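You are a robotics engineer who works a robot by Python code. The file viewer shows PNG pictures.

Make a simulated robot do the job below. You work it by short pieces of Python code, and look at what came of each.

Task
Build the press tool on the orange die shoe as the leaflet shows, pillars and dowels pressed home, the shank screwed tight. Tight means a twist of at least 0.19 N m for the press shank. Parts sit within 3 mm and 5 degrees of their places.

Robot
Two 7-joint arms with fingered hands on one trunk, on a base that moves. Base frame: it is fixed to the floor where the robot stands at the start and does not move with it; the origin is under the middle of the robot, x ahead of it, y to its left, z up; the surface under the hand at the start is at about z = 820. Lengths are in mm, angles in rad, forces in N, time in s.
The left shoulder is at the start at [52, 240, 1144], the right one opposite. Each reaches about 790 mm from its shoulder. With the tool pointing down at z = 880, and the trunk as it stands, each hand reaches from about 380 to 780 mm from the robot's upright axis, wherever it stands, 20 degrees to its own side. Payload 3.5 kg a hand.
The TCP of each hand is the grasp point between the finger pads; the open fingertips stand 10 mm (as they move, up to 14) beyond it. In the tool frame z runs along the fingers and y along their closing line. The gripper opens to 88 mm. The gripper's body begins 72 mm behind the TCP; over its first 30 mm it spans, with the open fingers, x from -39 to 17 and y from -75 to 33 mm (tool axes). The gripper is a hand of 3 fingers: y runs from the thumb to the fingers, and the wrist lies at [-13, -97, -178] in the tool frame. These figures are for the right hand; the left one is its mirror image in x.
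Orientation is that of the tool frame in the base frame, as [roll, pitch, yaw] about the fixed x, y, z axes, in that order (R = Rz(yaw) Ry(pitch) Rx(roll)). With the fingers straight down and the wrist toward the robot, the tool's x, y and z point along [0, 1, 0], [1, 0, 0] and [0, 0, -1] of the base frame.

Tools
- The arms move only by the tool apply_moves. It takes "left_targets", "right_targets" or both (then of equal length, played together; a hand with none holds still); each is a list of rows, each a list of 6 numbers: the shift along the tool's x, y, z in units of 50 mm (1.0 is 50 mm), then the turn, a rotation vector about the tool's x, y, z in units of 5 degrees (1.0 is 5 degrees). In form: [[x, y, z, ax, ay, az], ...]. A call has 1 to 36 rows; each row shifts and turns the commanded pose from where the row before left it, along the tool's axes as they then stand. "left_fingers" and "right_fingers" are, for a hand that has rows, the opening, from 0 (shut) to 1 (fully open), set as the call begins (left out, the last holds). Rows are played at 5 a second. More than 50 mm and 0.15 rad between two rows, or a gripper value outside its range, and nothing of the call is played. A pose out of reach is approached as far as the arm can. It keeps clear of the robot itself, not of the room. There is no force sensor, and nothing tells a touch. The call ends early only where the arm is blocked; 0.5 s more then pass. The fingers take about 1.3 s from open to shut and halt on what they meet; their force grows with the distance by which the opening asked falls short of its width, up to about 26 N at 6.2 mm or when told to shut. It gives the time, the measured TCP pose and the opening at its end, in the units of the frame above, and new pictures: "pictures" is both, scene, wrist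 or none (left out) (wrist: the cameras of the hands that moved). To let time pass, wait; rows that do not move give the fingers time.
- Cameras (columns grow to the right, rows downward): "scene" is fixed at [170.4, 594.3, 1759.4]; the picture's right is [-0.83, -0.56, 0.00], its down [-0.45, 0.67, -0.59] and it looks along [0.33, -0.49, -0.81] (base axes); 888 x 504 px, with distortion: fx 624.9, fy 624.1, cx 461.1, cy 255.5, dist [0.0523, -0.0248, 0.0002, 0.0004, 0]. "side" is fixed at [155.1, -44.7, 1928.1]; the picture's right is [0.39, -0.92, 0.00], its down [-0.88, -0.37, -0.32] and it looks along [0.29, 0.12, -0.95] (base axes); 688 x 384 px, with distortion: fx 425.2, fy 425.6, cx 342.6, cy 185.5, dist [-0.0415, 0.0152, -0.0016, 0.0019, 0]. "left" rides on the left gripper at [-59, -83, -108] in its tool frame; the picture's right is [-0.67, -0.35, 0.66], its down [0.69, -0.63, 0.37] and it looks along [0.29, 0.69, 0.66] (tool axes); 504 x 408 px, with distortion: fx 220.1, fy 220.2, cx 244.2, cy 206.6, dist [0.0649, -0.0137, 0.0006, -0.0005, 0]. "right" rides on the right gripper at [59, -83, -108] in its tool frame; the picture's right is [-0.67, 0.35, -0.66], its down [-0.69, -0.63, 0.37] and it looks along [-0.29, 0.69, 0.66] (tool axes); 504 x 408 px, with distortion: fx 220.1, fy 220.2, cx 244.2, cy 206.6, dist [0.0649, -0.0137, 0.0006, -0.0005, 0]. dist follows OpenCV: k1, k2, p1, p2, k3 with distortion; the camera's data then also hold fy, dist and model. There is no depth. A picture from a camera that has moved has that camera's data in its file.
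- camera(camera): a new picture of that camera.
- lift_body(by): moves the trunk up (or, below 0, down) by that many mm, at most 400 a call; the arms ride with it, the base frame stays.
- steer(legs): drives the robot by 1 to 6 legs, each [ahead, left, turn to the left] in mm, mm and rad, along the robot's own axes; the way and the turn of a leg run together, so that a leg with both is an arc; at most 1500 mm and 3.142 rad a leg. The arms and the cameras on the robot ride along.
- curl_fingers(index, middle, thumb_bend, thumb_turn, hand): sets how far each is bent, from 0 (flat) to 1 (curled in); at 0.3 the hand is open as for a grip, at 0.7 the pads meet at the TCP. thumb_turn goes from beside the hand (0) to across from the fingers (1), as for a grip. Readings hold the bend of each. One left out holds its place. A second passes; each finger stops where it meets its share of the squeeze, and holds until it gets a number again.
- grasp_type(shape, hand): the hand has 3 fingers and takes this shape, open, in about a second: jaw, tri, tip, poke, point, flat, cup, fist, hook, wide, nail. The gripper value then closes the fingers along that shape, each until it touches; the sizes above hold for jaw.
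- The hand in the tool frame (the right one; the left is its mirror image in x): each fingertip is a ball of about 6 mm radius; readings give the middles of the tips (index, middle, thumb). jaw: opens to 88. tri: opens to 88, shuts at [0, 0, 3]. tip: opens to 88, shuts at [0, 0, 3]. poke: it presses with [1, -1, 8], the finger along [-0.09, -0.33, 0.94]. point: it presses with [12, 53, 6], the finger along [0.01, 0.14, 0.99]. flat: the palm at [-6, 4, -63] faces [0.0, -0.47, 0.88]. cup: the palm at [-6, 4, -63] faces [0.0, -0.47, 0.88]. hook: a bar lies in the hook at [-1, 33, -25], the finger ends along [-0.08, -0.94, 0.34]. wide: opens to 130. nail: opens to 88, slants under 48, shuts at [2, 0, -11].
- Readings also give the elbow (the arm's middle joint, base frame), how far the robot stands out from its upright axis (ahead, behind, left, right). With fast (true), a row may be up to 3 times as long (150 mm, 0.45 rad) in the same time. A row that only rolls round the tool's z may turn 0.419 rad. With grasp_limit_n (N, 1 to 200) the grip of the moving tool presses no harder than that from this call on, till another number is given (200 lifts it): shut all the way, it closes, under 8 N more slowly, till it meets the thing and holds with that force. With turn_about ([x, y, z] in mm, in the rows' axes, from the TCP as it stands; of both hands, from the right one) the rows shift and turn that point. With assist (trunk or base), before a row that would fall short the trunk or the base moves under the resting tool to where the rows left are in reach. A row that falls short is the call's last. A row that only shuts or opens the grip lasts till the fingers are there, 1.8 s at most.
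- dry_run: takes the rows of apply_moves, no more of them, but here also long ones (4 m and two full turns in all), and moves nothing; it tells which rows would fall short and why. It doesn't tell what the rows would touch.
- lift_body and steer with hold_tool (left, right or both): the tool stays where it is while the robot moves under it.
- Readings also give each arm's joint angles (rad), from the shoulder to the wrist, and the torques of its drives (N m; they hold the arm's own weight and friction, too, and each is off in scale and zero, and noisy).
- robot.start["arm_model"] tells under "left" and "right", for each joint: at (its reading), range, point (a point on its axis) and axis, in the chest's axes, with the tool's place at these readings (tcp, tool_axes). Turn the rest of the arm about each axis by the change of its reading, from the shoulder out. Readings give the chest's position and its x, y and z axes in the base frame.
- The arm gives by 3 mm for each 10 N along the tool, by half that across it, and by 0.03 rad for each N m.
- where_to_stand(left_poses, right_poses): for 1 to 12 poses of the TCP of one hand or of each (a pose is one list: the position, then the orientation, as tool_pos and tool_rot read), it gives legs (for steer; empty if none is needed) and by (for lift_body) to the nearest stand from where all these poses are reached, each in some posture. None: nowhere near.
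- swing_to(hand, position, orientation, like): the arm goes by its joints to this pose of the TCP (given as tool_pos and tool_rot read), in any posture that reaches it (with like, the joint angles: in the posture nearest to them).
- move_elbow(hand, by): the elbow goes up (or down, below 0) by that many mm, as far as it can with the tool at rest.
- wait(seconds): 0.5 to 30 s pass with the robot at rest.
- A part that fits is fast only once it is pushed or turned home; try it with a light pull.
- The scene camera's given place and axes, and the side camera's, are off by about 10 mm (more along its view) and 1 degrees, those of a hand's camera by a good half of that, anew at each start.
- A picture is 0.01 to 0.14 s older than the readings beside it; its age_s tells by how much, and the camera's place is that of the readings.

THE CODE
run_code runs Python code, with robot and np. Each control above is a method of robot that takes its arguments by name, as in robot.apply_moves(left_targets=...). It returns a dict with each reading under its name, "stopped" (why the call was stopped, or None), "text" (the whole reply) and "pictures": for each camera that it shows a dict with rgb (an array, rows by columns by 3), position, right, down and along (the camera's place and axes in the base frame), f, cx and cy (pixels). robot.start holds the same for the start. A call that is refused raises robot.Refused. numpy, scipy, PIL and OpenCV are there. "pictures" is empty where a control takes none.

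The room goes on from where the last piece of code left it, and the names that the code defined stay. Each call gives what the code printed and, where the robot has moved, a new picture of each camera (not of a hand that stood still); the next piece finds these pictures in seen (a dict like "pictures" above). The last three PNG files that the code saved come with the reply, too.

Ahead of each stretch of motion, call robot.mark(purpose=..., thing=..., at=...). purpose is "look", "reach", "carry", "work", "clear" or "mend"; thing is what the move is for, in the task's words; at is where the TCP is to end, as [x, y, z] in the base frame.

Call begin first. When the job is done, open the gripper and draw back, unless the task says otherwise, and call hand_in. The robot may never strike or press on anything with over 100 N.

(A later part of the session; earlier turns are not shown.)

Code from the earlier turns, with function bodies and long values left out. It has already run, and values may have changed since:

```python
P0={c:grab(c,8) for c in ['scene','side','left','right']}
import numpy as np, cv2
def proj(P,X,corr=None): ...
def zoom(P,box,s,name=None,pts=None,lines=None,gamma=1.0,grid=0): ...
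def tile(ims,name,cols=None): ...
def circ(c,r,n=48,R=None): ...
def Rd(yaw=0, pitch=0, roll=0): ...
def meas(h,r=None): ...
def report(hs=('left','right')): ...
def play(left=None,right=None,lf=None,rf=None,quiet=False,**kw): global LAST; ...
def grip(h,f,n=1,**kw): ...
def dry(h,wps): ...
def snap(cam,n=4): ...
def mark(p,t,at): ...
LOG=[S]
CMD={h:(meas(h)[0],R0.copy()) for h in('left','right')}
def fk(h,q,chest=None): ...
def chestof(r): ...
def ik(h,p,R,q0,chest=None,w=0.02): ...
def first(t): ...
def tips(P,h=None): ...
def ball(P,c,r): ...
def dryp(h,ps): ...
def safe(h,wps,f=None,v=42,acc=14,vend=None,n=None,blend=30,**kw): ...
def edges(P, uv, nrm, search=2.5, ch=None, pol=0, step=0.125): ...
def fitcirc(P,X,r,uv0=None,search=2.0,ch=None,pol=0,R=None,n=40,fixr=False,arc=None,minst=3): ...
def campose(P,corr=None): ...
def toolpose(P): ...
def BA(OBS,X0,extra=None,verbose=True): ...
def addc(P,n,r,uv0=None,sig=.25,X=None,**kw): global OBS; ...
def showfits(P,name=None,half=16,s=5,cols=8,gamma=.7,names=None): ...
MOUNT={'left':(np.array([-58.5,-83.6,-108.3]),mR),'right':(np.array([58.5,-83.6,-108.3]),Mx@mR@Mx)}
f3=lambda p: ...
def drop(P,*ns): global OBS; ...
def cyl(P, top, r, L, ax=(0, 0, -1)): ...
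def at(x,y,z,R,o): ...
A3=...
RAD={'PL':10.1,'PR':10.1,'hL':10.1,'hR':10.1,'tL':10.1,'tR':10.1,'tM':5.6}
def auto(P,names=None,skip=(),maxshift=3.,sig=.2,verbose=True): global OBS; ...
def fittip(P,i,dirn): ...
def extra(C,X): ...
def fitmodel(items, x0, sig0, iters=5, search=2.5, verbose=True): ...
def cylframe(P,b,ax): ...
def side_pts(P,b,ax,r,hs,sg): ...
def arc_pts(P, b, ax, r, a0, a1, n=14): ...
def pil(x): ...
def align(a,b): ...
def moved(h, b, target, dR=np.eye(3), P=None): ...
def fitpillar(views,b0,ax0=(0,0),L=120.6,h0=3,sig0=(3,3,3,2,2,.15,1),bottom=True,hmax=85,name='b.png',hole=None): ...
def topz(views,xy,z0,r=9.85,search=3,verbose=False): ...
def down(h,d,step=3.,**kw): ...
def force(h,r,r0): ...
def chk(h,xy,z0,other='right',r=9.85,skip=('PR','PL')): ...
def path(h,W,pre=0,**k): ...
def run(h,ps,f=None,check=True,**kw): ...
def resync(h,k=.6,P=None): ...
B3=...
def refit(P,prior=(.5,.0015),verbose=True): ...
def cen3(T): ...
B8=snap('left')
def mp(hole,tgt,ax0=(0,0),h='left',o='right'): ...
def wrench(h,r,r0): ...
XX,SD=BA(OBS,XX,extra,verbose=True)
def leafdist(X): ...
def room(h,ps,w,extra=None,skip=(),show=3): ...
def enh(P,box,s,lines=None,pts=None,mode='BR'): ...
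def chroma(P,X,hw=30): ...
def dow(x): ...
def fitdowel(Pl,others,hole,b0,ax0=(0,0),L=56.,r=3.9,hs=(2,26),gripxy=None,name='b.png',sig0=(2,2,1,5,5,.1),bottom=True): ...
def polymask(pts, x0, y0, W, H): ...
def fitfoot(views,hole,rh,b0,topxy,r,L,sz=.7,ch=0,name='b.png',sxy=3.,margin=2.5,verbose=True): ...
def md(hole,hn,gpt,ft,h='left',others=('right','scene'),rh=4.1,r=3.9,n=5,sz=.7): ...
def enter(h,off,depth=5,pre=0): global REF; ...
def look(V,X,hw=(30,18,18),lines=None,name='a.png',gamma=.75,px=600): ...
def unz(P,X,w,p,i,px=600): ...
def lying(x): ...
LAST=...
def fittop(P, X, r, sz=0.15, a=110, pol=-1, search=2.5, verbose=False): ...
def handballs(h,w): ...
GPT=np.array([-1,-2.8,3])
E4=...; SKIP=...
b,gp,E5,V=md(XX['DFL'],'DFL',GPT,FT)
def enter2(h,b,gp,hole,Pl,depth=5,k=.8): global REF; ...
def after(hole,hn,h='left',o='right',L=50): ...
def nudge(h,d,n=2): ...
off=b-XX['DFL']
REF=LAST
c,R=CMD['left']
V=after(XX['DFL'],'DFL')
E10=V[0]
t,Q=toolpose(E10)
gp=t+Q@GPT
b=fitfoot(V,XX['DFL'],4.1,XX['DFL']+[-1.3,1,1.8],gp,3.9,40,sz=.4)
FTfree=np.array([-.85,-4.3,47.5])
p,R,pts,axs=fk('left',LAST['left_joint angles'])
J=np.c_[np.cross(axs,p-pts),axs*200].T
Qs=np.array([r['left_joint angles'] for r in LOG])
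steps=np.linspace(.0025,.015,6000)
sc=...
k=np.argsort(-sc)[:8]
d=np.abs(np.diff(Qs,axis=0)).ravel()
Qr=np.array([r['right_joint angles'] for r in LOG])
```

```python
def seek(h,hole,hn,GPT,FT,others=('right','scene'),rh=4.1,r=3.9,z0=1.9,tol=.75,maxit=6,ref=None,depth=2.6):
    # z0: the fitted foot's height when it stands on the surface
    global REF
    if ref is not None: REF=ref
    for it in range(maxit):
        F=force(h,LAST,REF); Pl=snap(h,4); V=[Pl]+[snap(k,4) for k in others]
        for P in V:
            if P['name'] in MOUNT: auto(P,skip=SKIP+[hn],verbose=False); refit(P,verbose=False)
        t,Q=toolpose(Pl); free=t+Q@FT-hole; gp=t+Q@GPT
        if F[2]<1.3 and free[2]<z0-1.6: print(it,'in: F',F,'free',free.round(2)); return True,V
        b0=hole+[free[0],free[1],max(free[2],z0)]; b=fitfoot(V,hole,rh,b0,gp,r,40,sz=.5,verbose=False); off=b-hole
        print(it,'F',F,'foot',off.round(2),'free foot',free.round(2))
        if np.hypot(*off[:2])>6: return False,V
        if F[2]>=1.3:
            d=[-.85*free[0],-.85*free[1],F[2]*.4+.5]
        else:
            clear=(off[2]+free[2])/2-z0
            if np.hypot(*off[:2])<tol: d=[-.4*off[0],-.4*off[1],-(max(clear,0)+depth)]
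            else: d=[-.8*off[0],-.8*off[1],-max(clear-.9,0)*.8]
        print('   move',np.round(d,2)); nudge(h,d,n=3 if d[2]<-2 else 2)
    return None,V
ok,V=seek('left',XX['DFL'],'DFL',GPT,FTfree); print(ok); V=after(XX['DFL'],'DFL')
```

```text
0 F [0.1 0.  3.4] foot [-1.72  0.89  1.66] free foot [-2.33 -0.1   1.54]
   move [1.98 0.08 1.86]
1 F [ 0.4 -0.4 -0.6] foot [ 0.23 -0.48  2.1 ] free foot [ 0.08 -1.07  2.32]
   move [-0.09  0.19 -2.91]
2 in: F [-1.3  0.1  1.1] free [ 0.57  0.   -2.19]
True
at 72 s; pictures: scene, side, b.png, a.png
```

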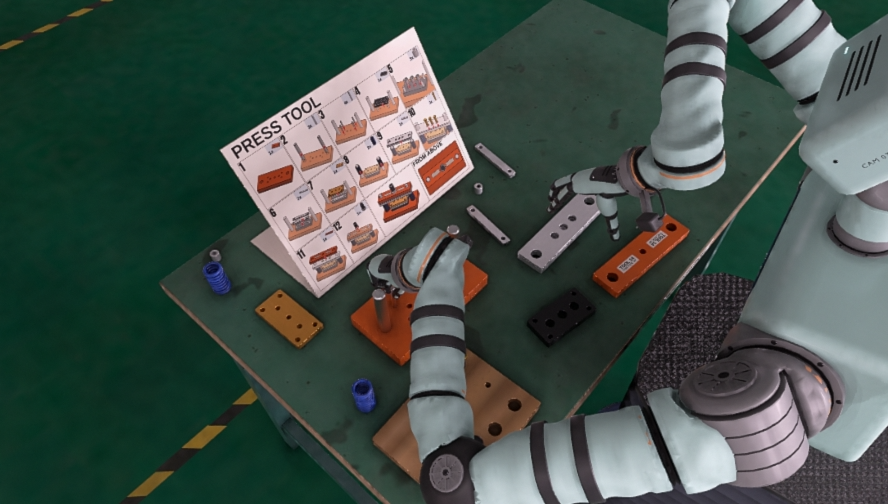

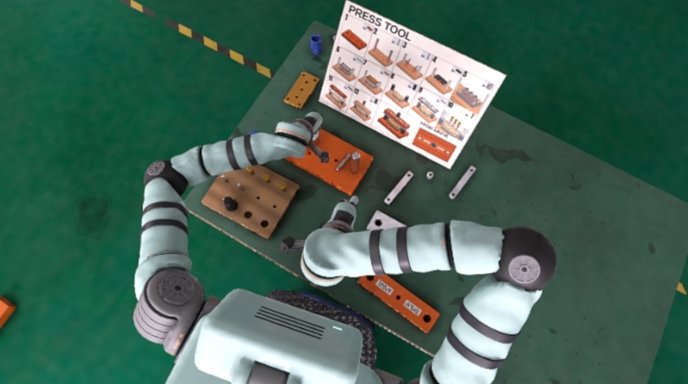

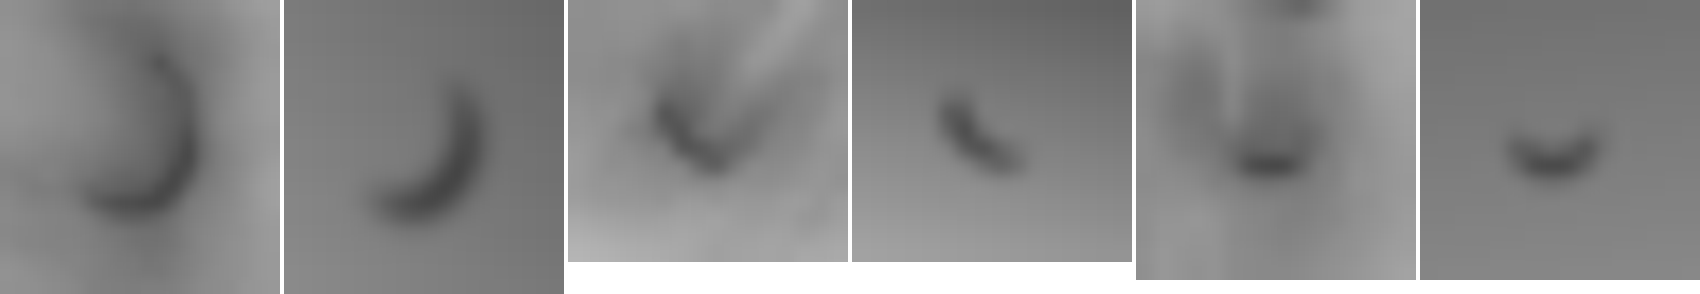

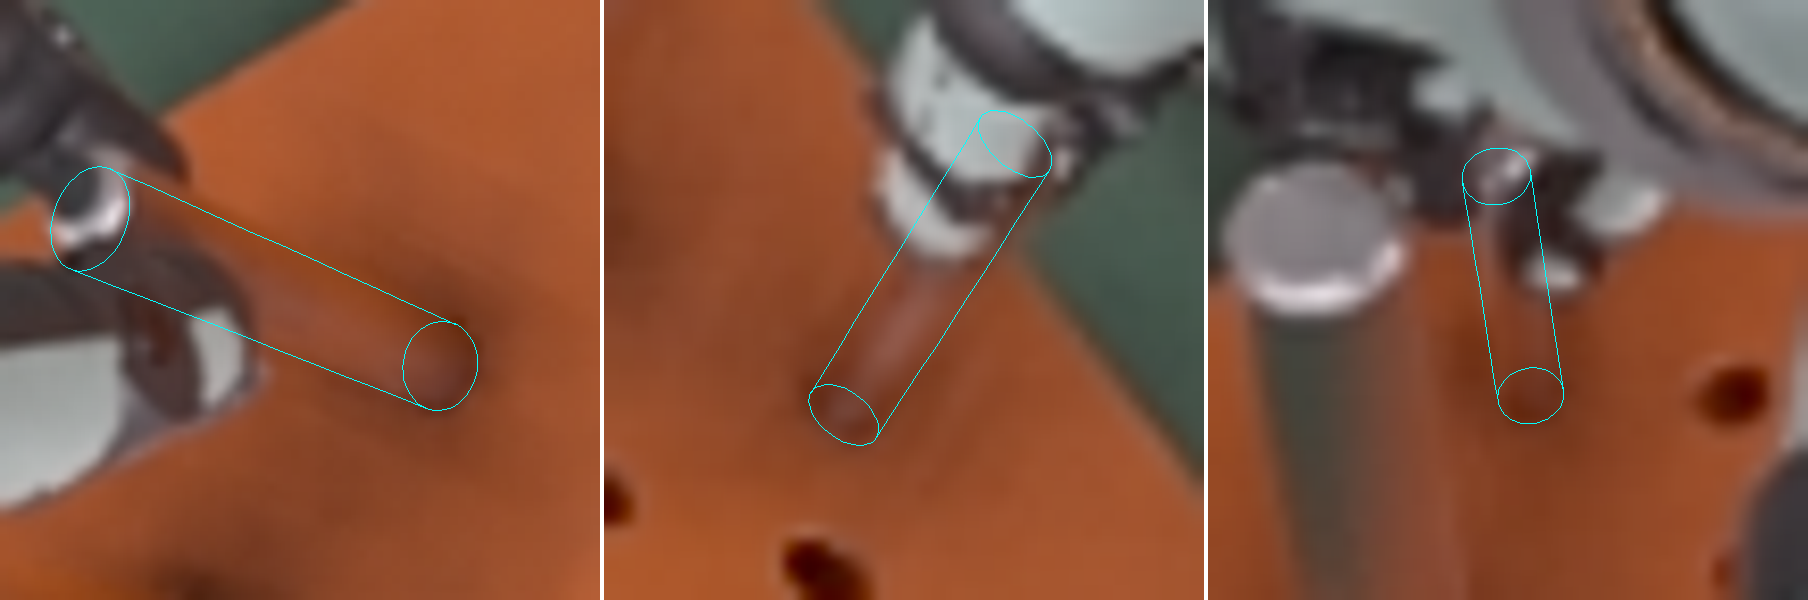

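```python
def topfit(h,hole,z0,r=3.95,n=3,hn=None):
    Pl=snap(h,n); auto(Pl,skip=SKIP+[hn],verbose=False); refit(Pl,verbose=False)
    z=topz([Pl],hole[:2],z0,r,search=3.5); t,Q=toolpose(Pl)
    print('  tcp z %.1f top %.1f'%(t[2],z),'force',force(h,LAST,REF),'tips',LAST[h+'_fingertips']); return Pl,z
mark('work','second dowel',CMD['left'][0]-[0,0,17])
down('left',12,3,quiet=True); Pl,z=topfit('left',XX['DFL'],meas('left')[0][2]+5.5,hn='DFL')
if force('left',LAST,REF)[2]<5:
    down('left',9,2.5,grasp_limit_n=12); Pl2,z=topfit('left',XX['DFL'],meas('left')[0][2]+6,hn='DFL')
    tile([zoom(P,(215,220,305,300),9,gamma=.7) for P in(Pl,Pl2)],'a.png')
```

```text
tcp z 880.6 top 887.7 force [0.4 0.5 4.6] tips [[-1.0, 5.1, 3.0], [6.6, -2.0, -49.9], [0.5, -10.2, 1.8]]
left t 74.3 pos [582.  193.2 870. ] meas-cmd [0.9 2.7 1.4] rot err deg [-0.01 -0.22  0.07] w 1.2 tips [[-1.5, 0.7, 3.9], [6.6, -2.4, -48.3], [2.8, -1.5, -0.3]]
   q [0.967, 0.86, -0.846, 1.763, 1.026, -1.564, 1.557] tau [9.68, -0.02, 2.78, 4.26, 1.68, 1.38, 0.22] elb [285.9, 410.7, 1033.0] chest [16.2, 2.3, 1148.3]
  tcp z 870.9 top 870.6 force [4.8 7.5 5.4] tips [[-1.5, 0.7, 3.9], [6.6, -2.4, -48.3], [2.8, -1.5, -0.3]]
at 74 s; pictures: scene, left, side, a.png
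```

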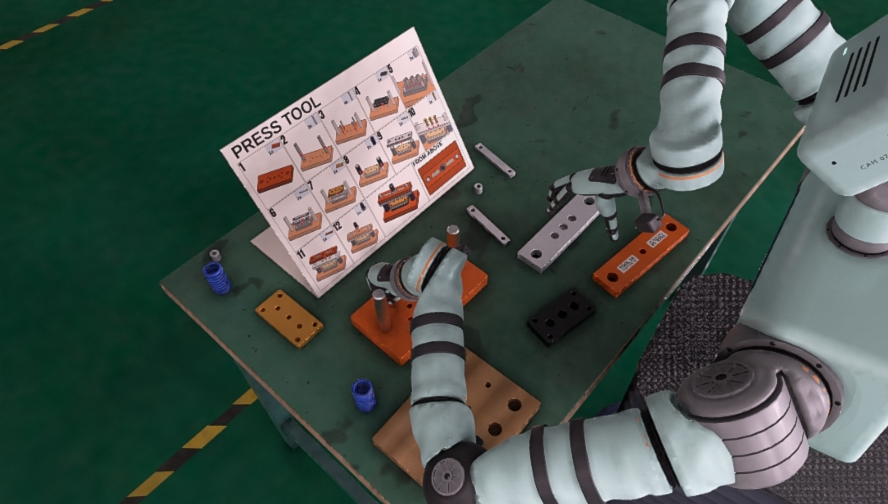

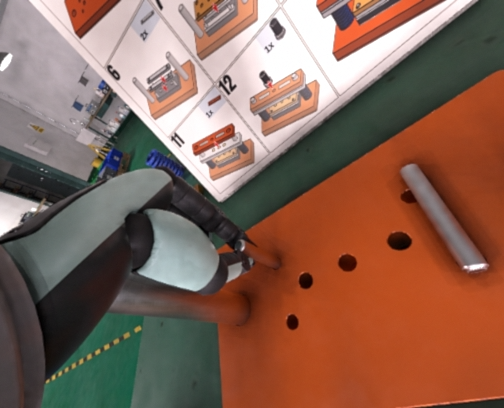

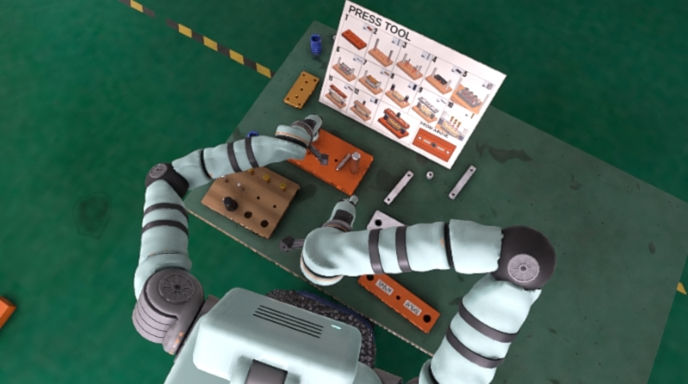

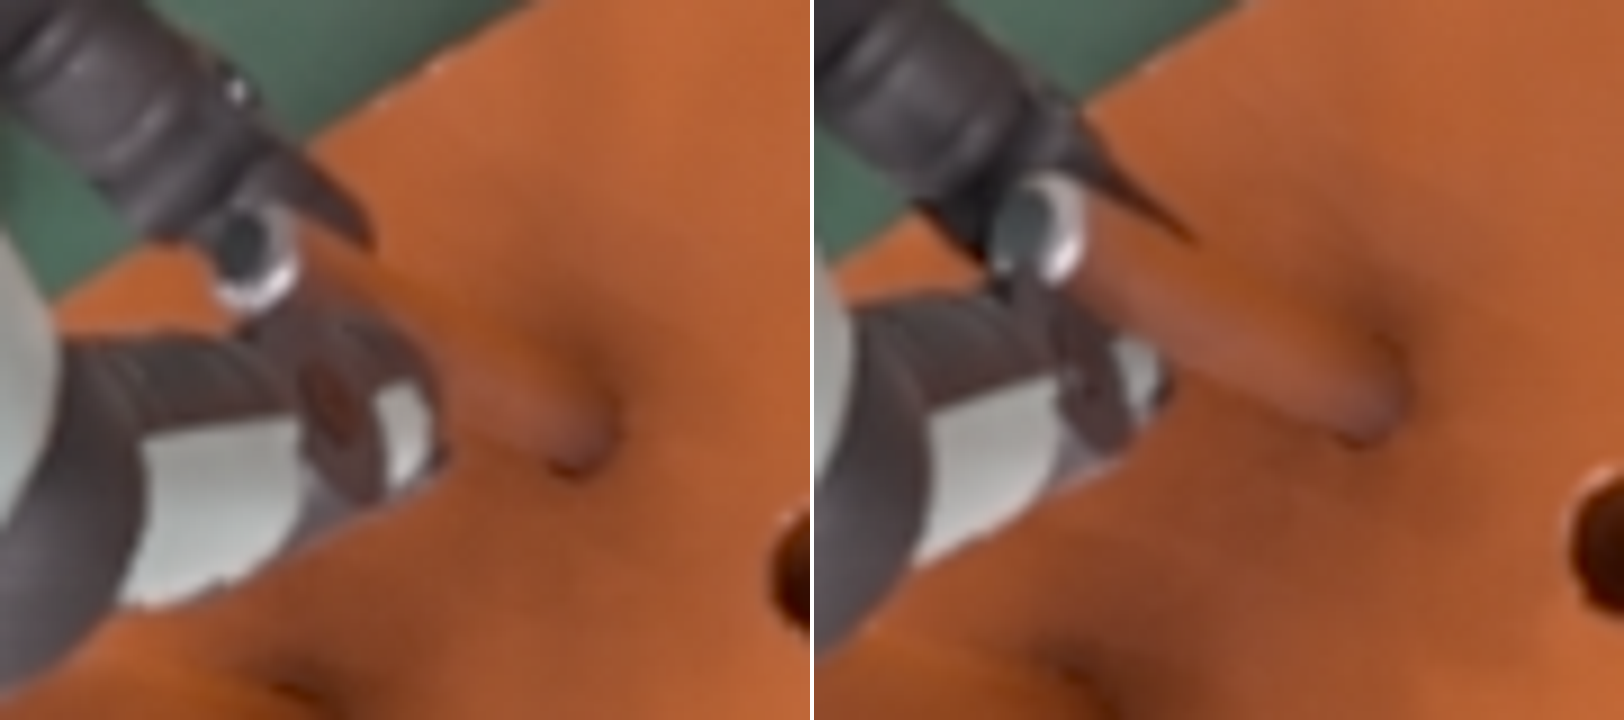

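```python
print([round(topz([P],XX['DFL'][:2],z0,3.95,search=3.5),1) for P in(Pl,Pl2) for z0 in(880,883,886)])
mark('work','second dowel',CMD['left'][0])
r=grip('left',.22,grasp_limit_n=6); print(force('left',LAST,REF))
V=[snap('left'),snap('right'),snap('scene')]
for P in V[:2]: auto(P,skip=SKIP+['DFL'],verbose=False); refit(P)
print([round(topz([V[0]],XX['DFL'][:2],z0,3.95,search=3.5),1) for z0 in(880,883,886)])
look(V,XX['DFL']+[0,0,22],hw=(36,20,22),lines=lambda P:[proj(P,circ(XX['DFL']+[0,0,z],4)) for z in(0,35,43)])
```

```text
[np.float64(880.4), np.float64(887.7), np.float64(887.7), np.float64(885.2), np.float64(885.3), np.float64(885.3)]
left t 75.5 pos [579.7 191.2 869.8] meas-cmd [-1.4  0.7  1.2] rot err deg [-0.19 -0.12 -0.05] w 19.5 tips [[0.1, 15.6, 2.8], [7.1, -3.3, -39.6], [0.1, -16.5, 3.3]]
   q [0.963, 0.859, -0.85, 1.766, 1.026, -1.564, 1.56] tau [12.6, 5.2, 5.9, 1.71, -0.21, 0.14, 0.03] elb [284.1, 410.7, 1029.8] chest [15.7, 1.6, 1148.4]
[ 0.3 -0.2 -0. ]
refit left 114 4 [ 0.65 -0.47 -0.27] [ 0.01  0.04 -0.03] rms px 0.09
refit right 115 17 [0.07 0.67 0.27] [-0.07 -0.   -0.12] rms px 0.12
[np.float64(880.0), np.float64(885.0), np.float64(885.1)]
at 76 s; pictures: scene, left, side, a.png
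```

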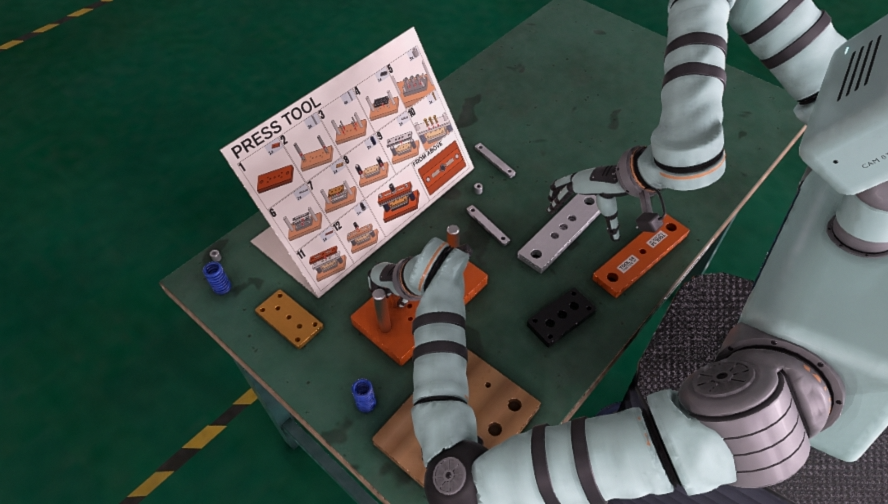

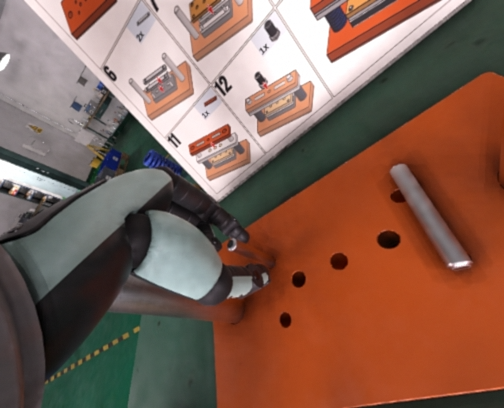

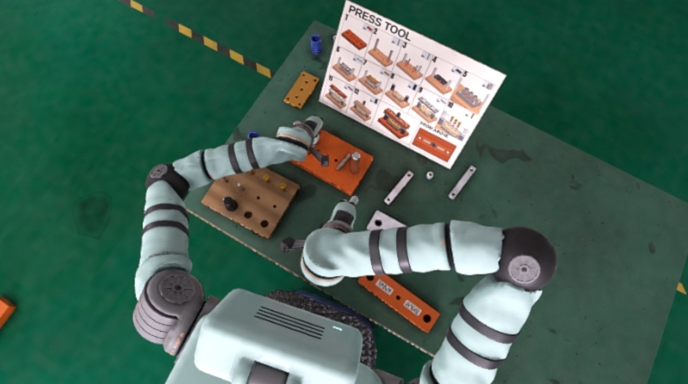

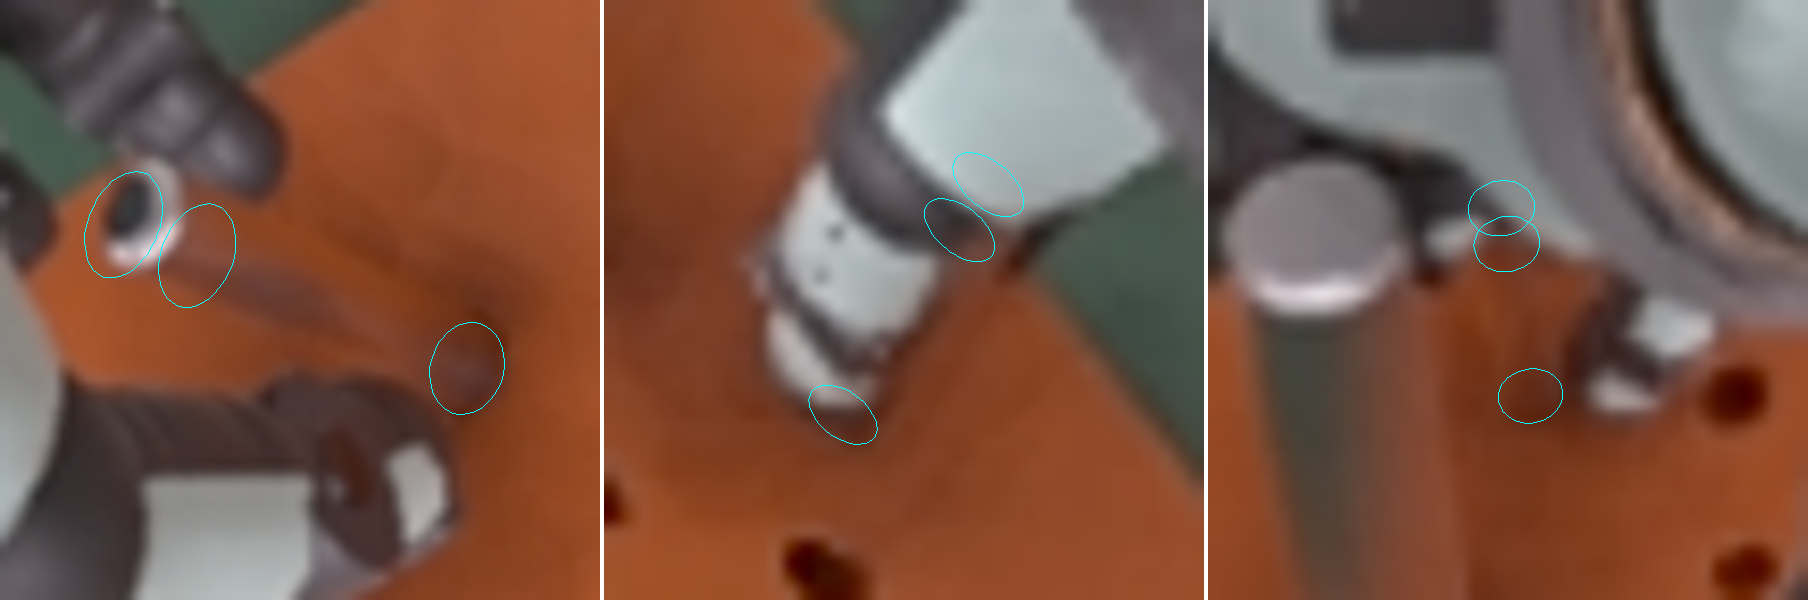

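```python
Pl=V[0]; t,Q=toolpose(Pl); x,pts=fittop(Pl,np.array([*XX['DFL'][:2],885.1]),3.95,sz=.3); print(x.round(2),XX['DFL'])
c,C=CMD['left']; err=np.array([-1.2,.7,1.0]); R=Rd(5); hole=XX['DFL']
top=np.array([hole[0]+.4,hole[1]-.4,886]); p=top-R@np.array([0,-.5,8.5])-err+[0,0,4]
mark('work','second dowel',p-[0,0,8])
run('left',path('left',[(np.array([c[0]-1,c[1]-1,p[2]-5]),R,4),(p,R)],vend=20),quiet=True)
r=grip('left',0); REF=LAST
for d in(7,5):
    down('left',d,2.5,quiet=True); Pl=snap('left',3); auto(Pl,skip=SKIP+['DFL'],verbose=False); refit(Pl,verbose=False); t,Q=toolpose(Pl)
    print('tcp',t.round(1),'F',force('left',LAST,REF),'tips',LAST['left_fingertips'],'hole in tool',(Q.T@(top-t)).round(1))
V=[Pl,snap('right'),snap('scene')]; auto(V[1],skip=SKIP+['DFL'],verbose=False); refit(V[1],verbose=False)
look(V,XX['DFL']+[0,0,30],hw=(36,20,22),lines=lambda P:[proj(P,circ(XX['DFL']+[0,0,z],4)) for z in(0,40.6)])
```

```text
[578.37 188.79 885.13   4.06] [576.72753723 189.06997929 844.49156424]
left t 77.9 pos [576.8 188.  898.6] meas-cmd [-2.  -0.   1.1] rot err deg [ 0.07 -0.09 -0.  ] w 0.0 tips [[-2.4, 3.8, 3.6], [6.9, -2.9, -42.2], [0.3, -4.1, 3.0]]
   q [1.026, 0.873, -0.829, 1.782, 1.169, -1.676, 1.58] tau [12.96, 4.97, 5.95, 1.8, -0.24, 0.14, 0.04] elb [291.6, 411.5, 1048.5] chest [15.8, 1.5, 1148.4]
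tcp [576.8 187.  894.6] F [0.1 0.  6.5] tips [[-2.0, 1.5, 3.3], [7.1, -3.4, -45.3], [1.3, -6.3, 4.0]] hole in tool [1.6 0.4 8.6]
tcp [576.9 187.3 893.5] F [ 0.9  1.8 12.9] tips [[-3.8, 1.7, 3.4], [6.8, -1.6, -47.4], [1.6, -5.6, 4.1]] hole in tool [1.3 0.3 7.6]
at 80 s; pictures: scene, left, side, a.png
```

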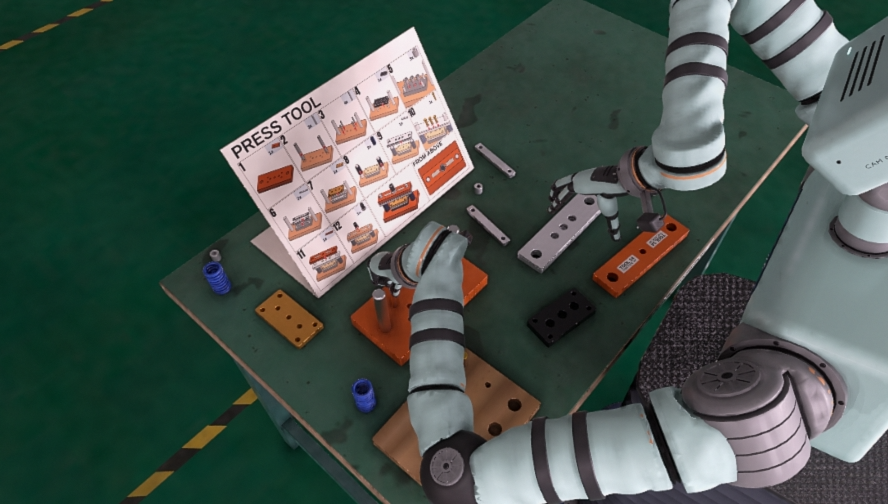

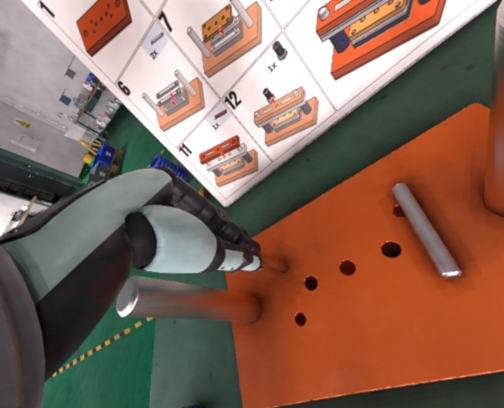

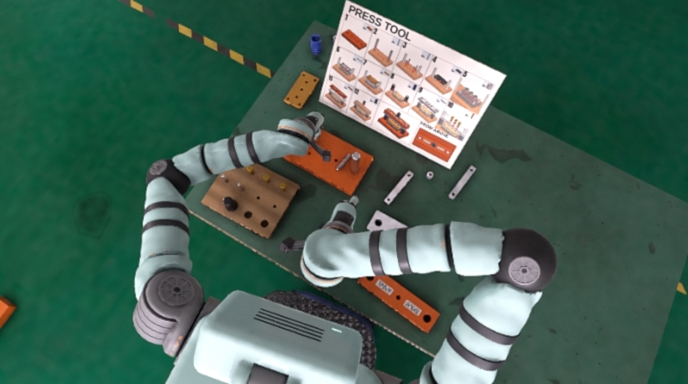

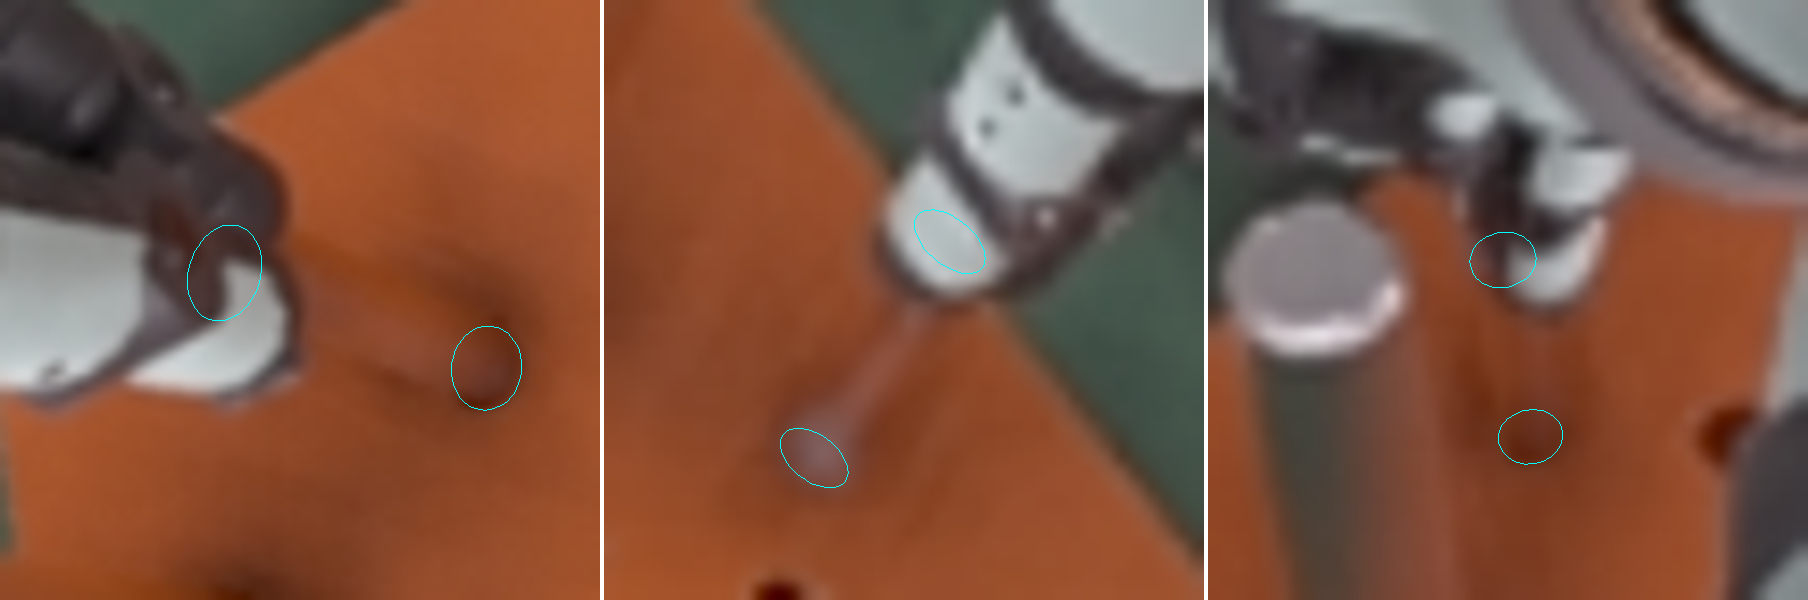

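```python
c,R=CMD['left']; p=c+R@np.array([1.5,1,0])
play(left=[(p-[0,0,z],R) for z in(1.5,3.5,5.5)],quiet=True); Pl=snap('left',3); auto(Pl,skip=SKIP+['DFL'],verbose=False); refit(Pl,verbose=False); t,Q=toolpose(Pl)
print('tcp',t.round(1),'F',force('left',LAST,REF),'tips',LAST['left_fingertips'])
c,R=CMD['left']; up=np.array([c[0],c[1],896.5])
play(left=[((c+up)/2,R),(up,R)],quiet=True)
g=np.array([hole[0]+.5,hole[1]-.3,879.5])-R@np.array([-.5,-2.3,0])-np.array([-1.6,.2,1.])
run('left',path('left',[(g,R)],pre=1,acc=7),f=.22)
V=[snap('left'),snap('right'),snap('scene')]
for P in V[:2]: auto(P,skip=SKIP+['DFL'],verbose=False); refit(P)
t,Q=toolpose(V[0]); z=topz([V[0]],XX['DFL'][:2],885,3.95,search=3.5); x,pts=fittop(V[0],np.array([*XX['DFL'][:2],z]),3.95,sz=.3); print(z,x.round(2),'in tool',(Q.T@(x[:3]-t)).round(1))
look(V,XX['DFL']+[0,0,22],hw=(36,20,22),lines=lambda P:[proj(P,circ(XX['DFL']+[0,0,z],4)) for z in(0,40.6)])
```

```text
tcp [578.  189.  887.6] F [-0.5 -0.5 15.4] tips [[-3.6, 0.4, 2.8], [6.8, -1.6, -47.4], [1.4, -6.0, 3.9]]
left t 83.7 pos [577.7 190.3 880.8] meas-cmd [-3.4  1.   2.3] rot err deg [ 0.12 -0.02 -0.12] w 17.9 tips [[0.2, 15.4, 2.7], [7.2, -2.7, -40.3], [-0.2, -15.6, 2.5]]
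   q [0.998, 0.853, -0.838, 1.751, 1.115, -1.627, 1.553] tau [12.41, 5.21, 5.82, 1.63, -0.29, 0.21, 0.0] elb [292.2, 408.6, 1035.0] chest [15.5, 0.9, 1148.5]
refit left 122 4 [ 0.78 -0.77 -0.07] [ 0.03  0.04 -0.02] rms px 0.07
refit right 123 17 [0.   0.23 0.51] [ 0.   -0.   -0.07] rms px 0.13
880.5726731771707 [577.41 188.75 880.58   4.13] in tool [-0.  -0.9 -0.3]
at 84 s; pictures: scene, left, side, a.png
```

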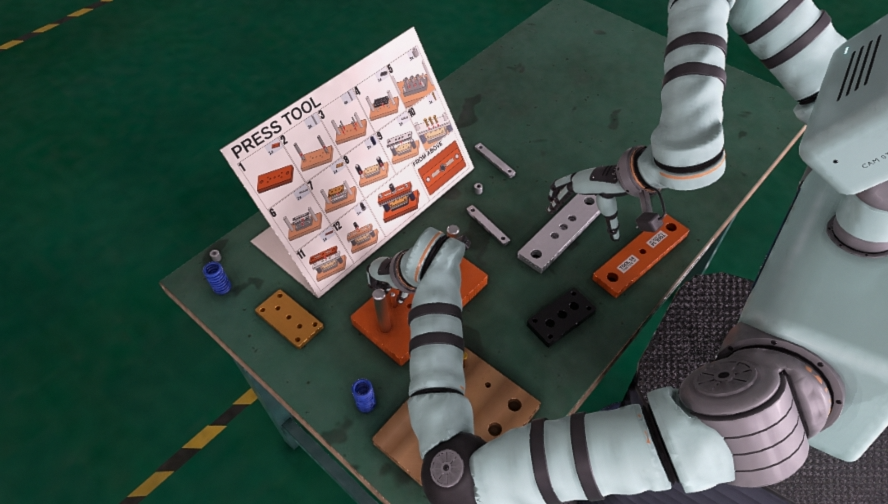

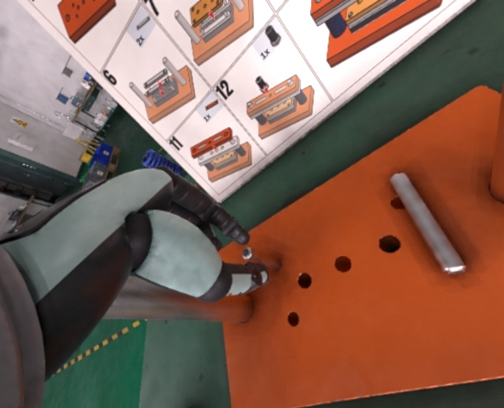

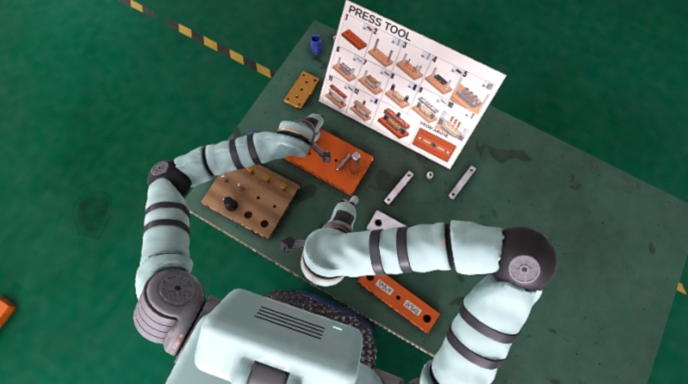

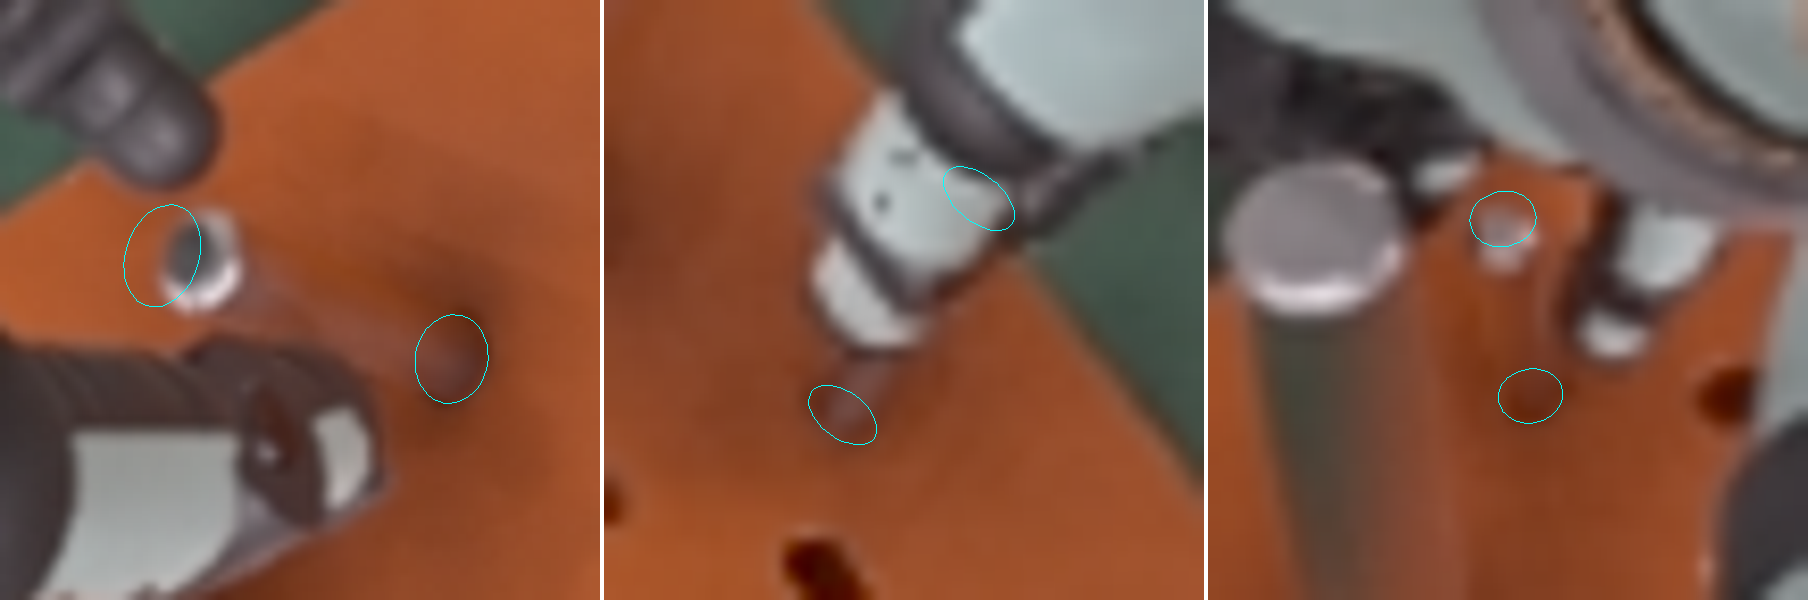

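```python
ims=[]
for P,n in((A3,'PR'),(B3,'PL'),(B8,'PL'),(P0['scene'],'PR'),(P0['scene'],'PL'),(P0['left'],'PR'),(P0['side'],'PL'),(P0['side'],'PR')):
    u=proj(P,XX[n]).round(); w=14 if P['name']=='left' else 9
    ims.append(zoom(P,(u[0]-w,u[1]-w,u[0]+w,u[1]+w),224/w,gamma=.4,lines=[(proj(P,circ(XX[n]-[0,0,20],10.1)),(0,255,255)),(proj(P,circ(XX[n]-[0,0,24.5],10.1)),(255,255,0))]))
tile(ims,'a.png',4)
ims=[]
for P,n in((E4,'DNL'),(E5,'DNL'),(V[0],'DNL'),(B8,'DNL'),(E4,'SL'),(E4,'SM'),(E4,'SR'),(V[0],'SR')):
    u=proj(P,XX[n]).round(); w=12; r_=RAD[n]
    ims.append(zoom(P,(u[0]-w,u[1]-w,u[0]+w,u[1]+w),224/w,gamma=.4,lines=[(proj(P,circ(XX[n]-[0,0,20],r_)),(0,255,255)),(proj(P,circ(XX[n]-[0,0,24.5],r_)),(255,255,0))]))
tile(ims,'b.png',4)
```

```text
at 84 s; pictures: a.png, b.png
```

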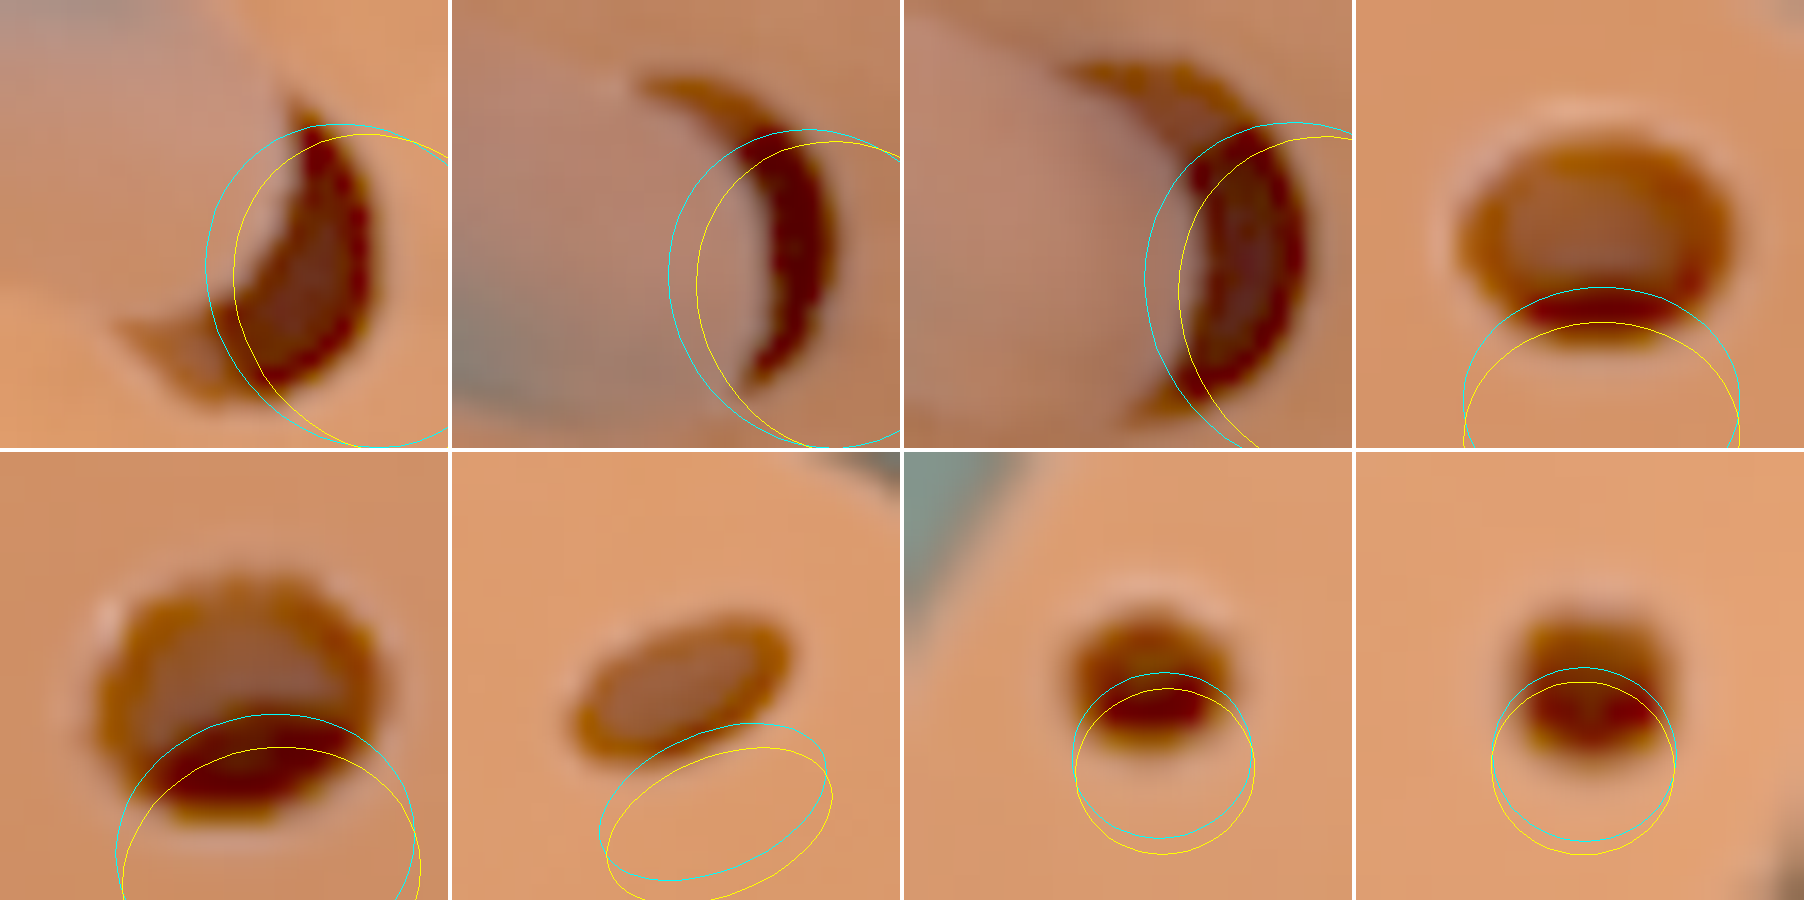

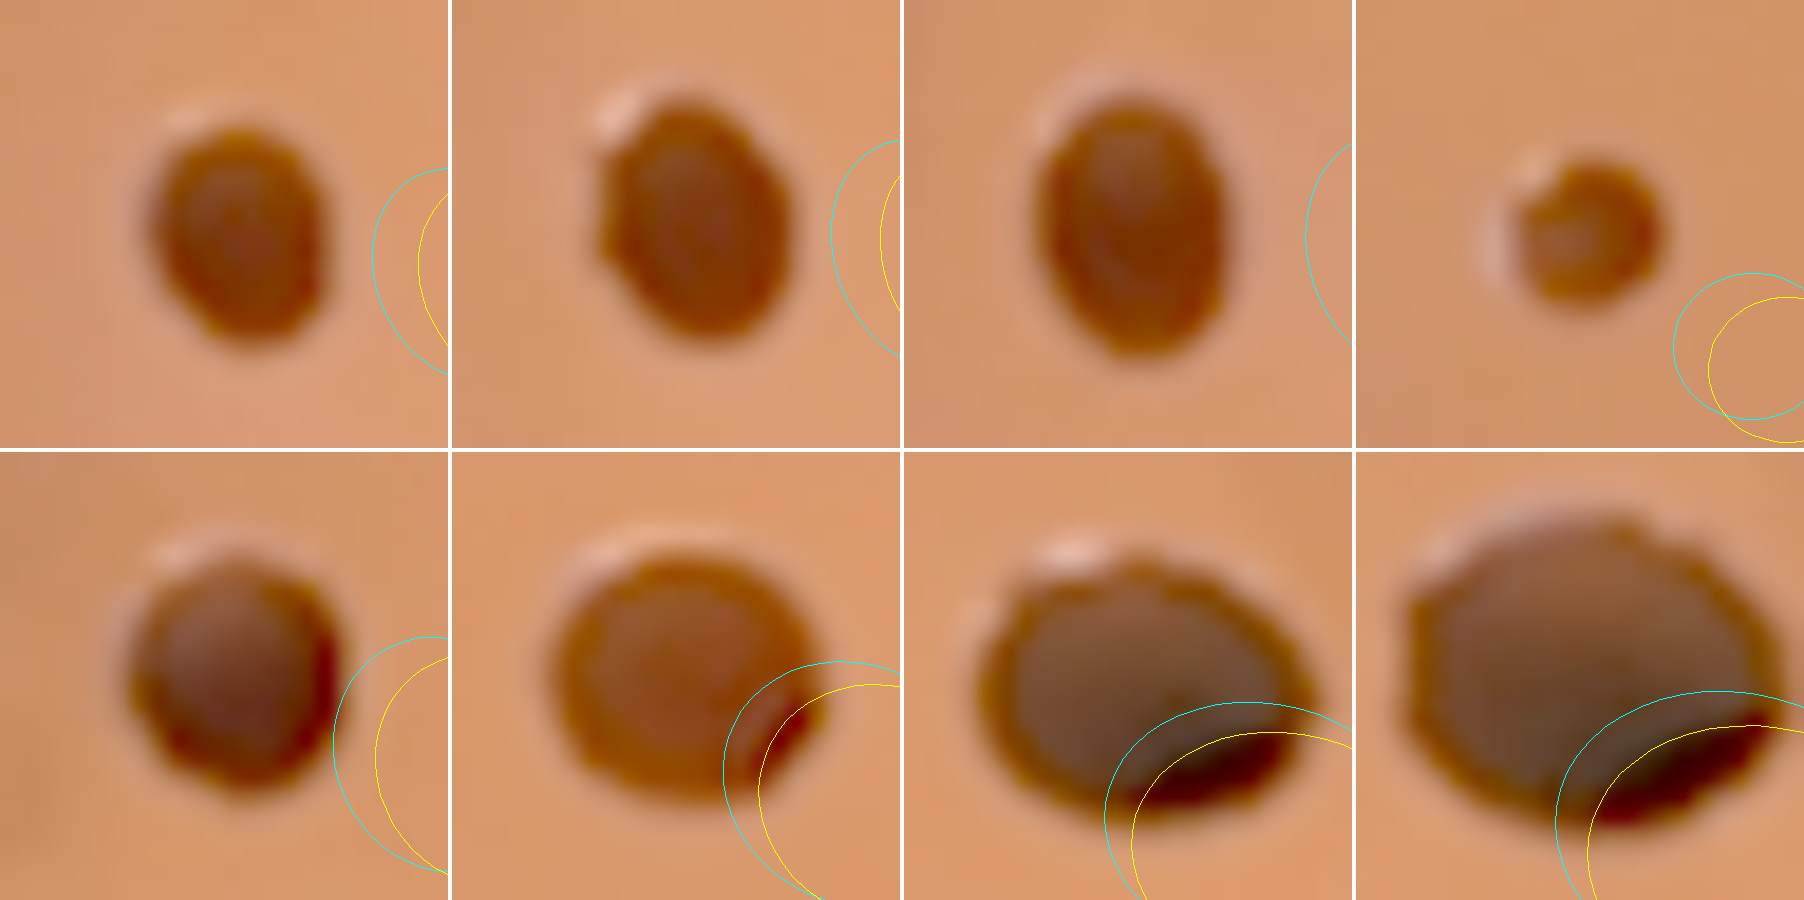

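```python
c,R=CMD['left']; g=c+R@np.array([.3,1.2,0])-[0,0,5.5]
mark('work','second dowel',g)
play(left=[((c+g)/2,R)]+[(g,R)]*5,lf=0,grasp_limit_n=6); print(force('left',LAST,REF))
down('left',-5,2); Pl,z=topfit('left',XX['DFL'],881,hn='DFL')
zoom(Pl,(215,220,305,300),9,'a.png',gamma=.7,lines=[proj(Pl,circ([*XX['DFL'][:2],880.3],4))])
```

```text
left t 85.4 pos [580.6 188.4 875. ] meas-cmd [-1.6 -1.3  2. ] rot err deg [ 0.13 -0.14 -0.12] w 4.1 tips [[-0.8, 5.3, 2.9], [7.0, -2.9, -42.9], [-0.7, -11.0, 2.0]]
   q [0.995, 0.845, -0.843, 1.735, 1.1, -1.611, 1.545] tau [12.94, 5.27, 5.9, 1.26, -0.42, 0.12, 0.0] elb [290.4, 409.2, 1035.4] chest [15.3, 0.8, 1148.5]
[-1.5 -0.4  0.9]
left t 86.5 pos [580.4 189.5 877.5] meas-cmd [-1.8 -0.2 -0.5] rot err deg [ 0.12 -0.02 -0.12] w 3.6 tips [[-0.8, 5.3, 2.9], [7.3, -3.3, -47.2], [-0.2, -10.5, 3.1]]
   q [0.998, 0.85, -0.838, 1.744, 1.11, -1.621, 1.548] tau [15.0, 6.7, 7.74, 2.23, -0.9, -0.06, 0.11] elb [290.7, 407.8, 1034.2] chest [16.2, 0.9, 1148.4]
  tcp z 878.1 top 880.8 force [-0.5 -1.5 -5. ] tips [[-0.8, 5.3, 2.9], [7.3, -3.3, -47.2], [-0.2, -10.5, 3.1]]
at 86 s; pictures: scene, left, side, a.png
```

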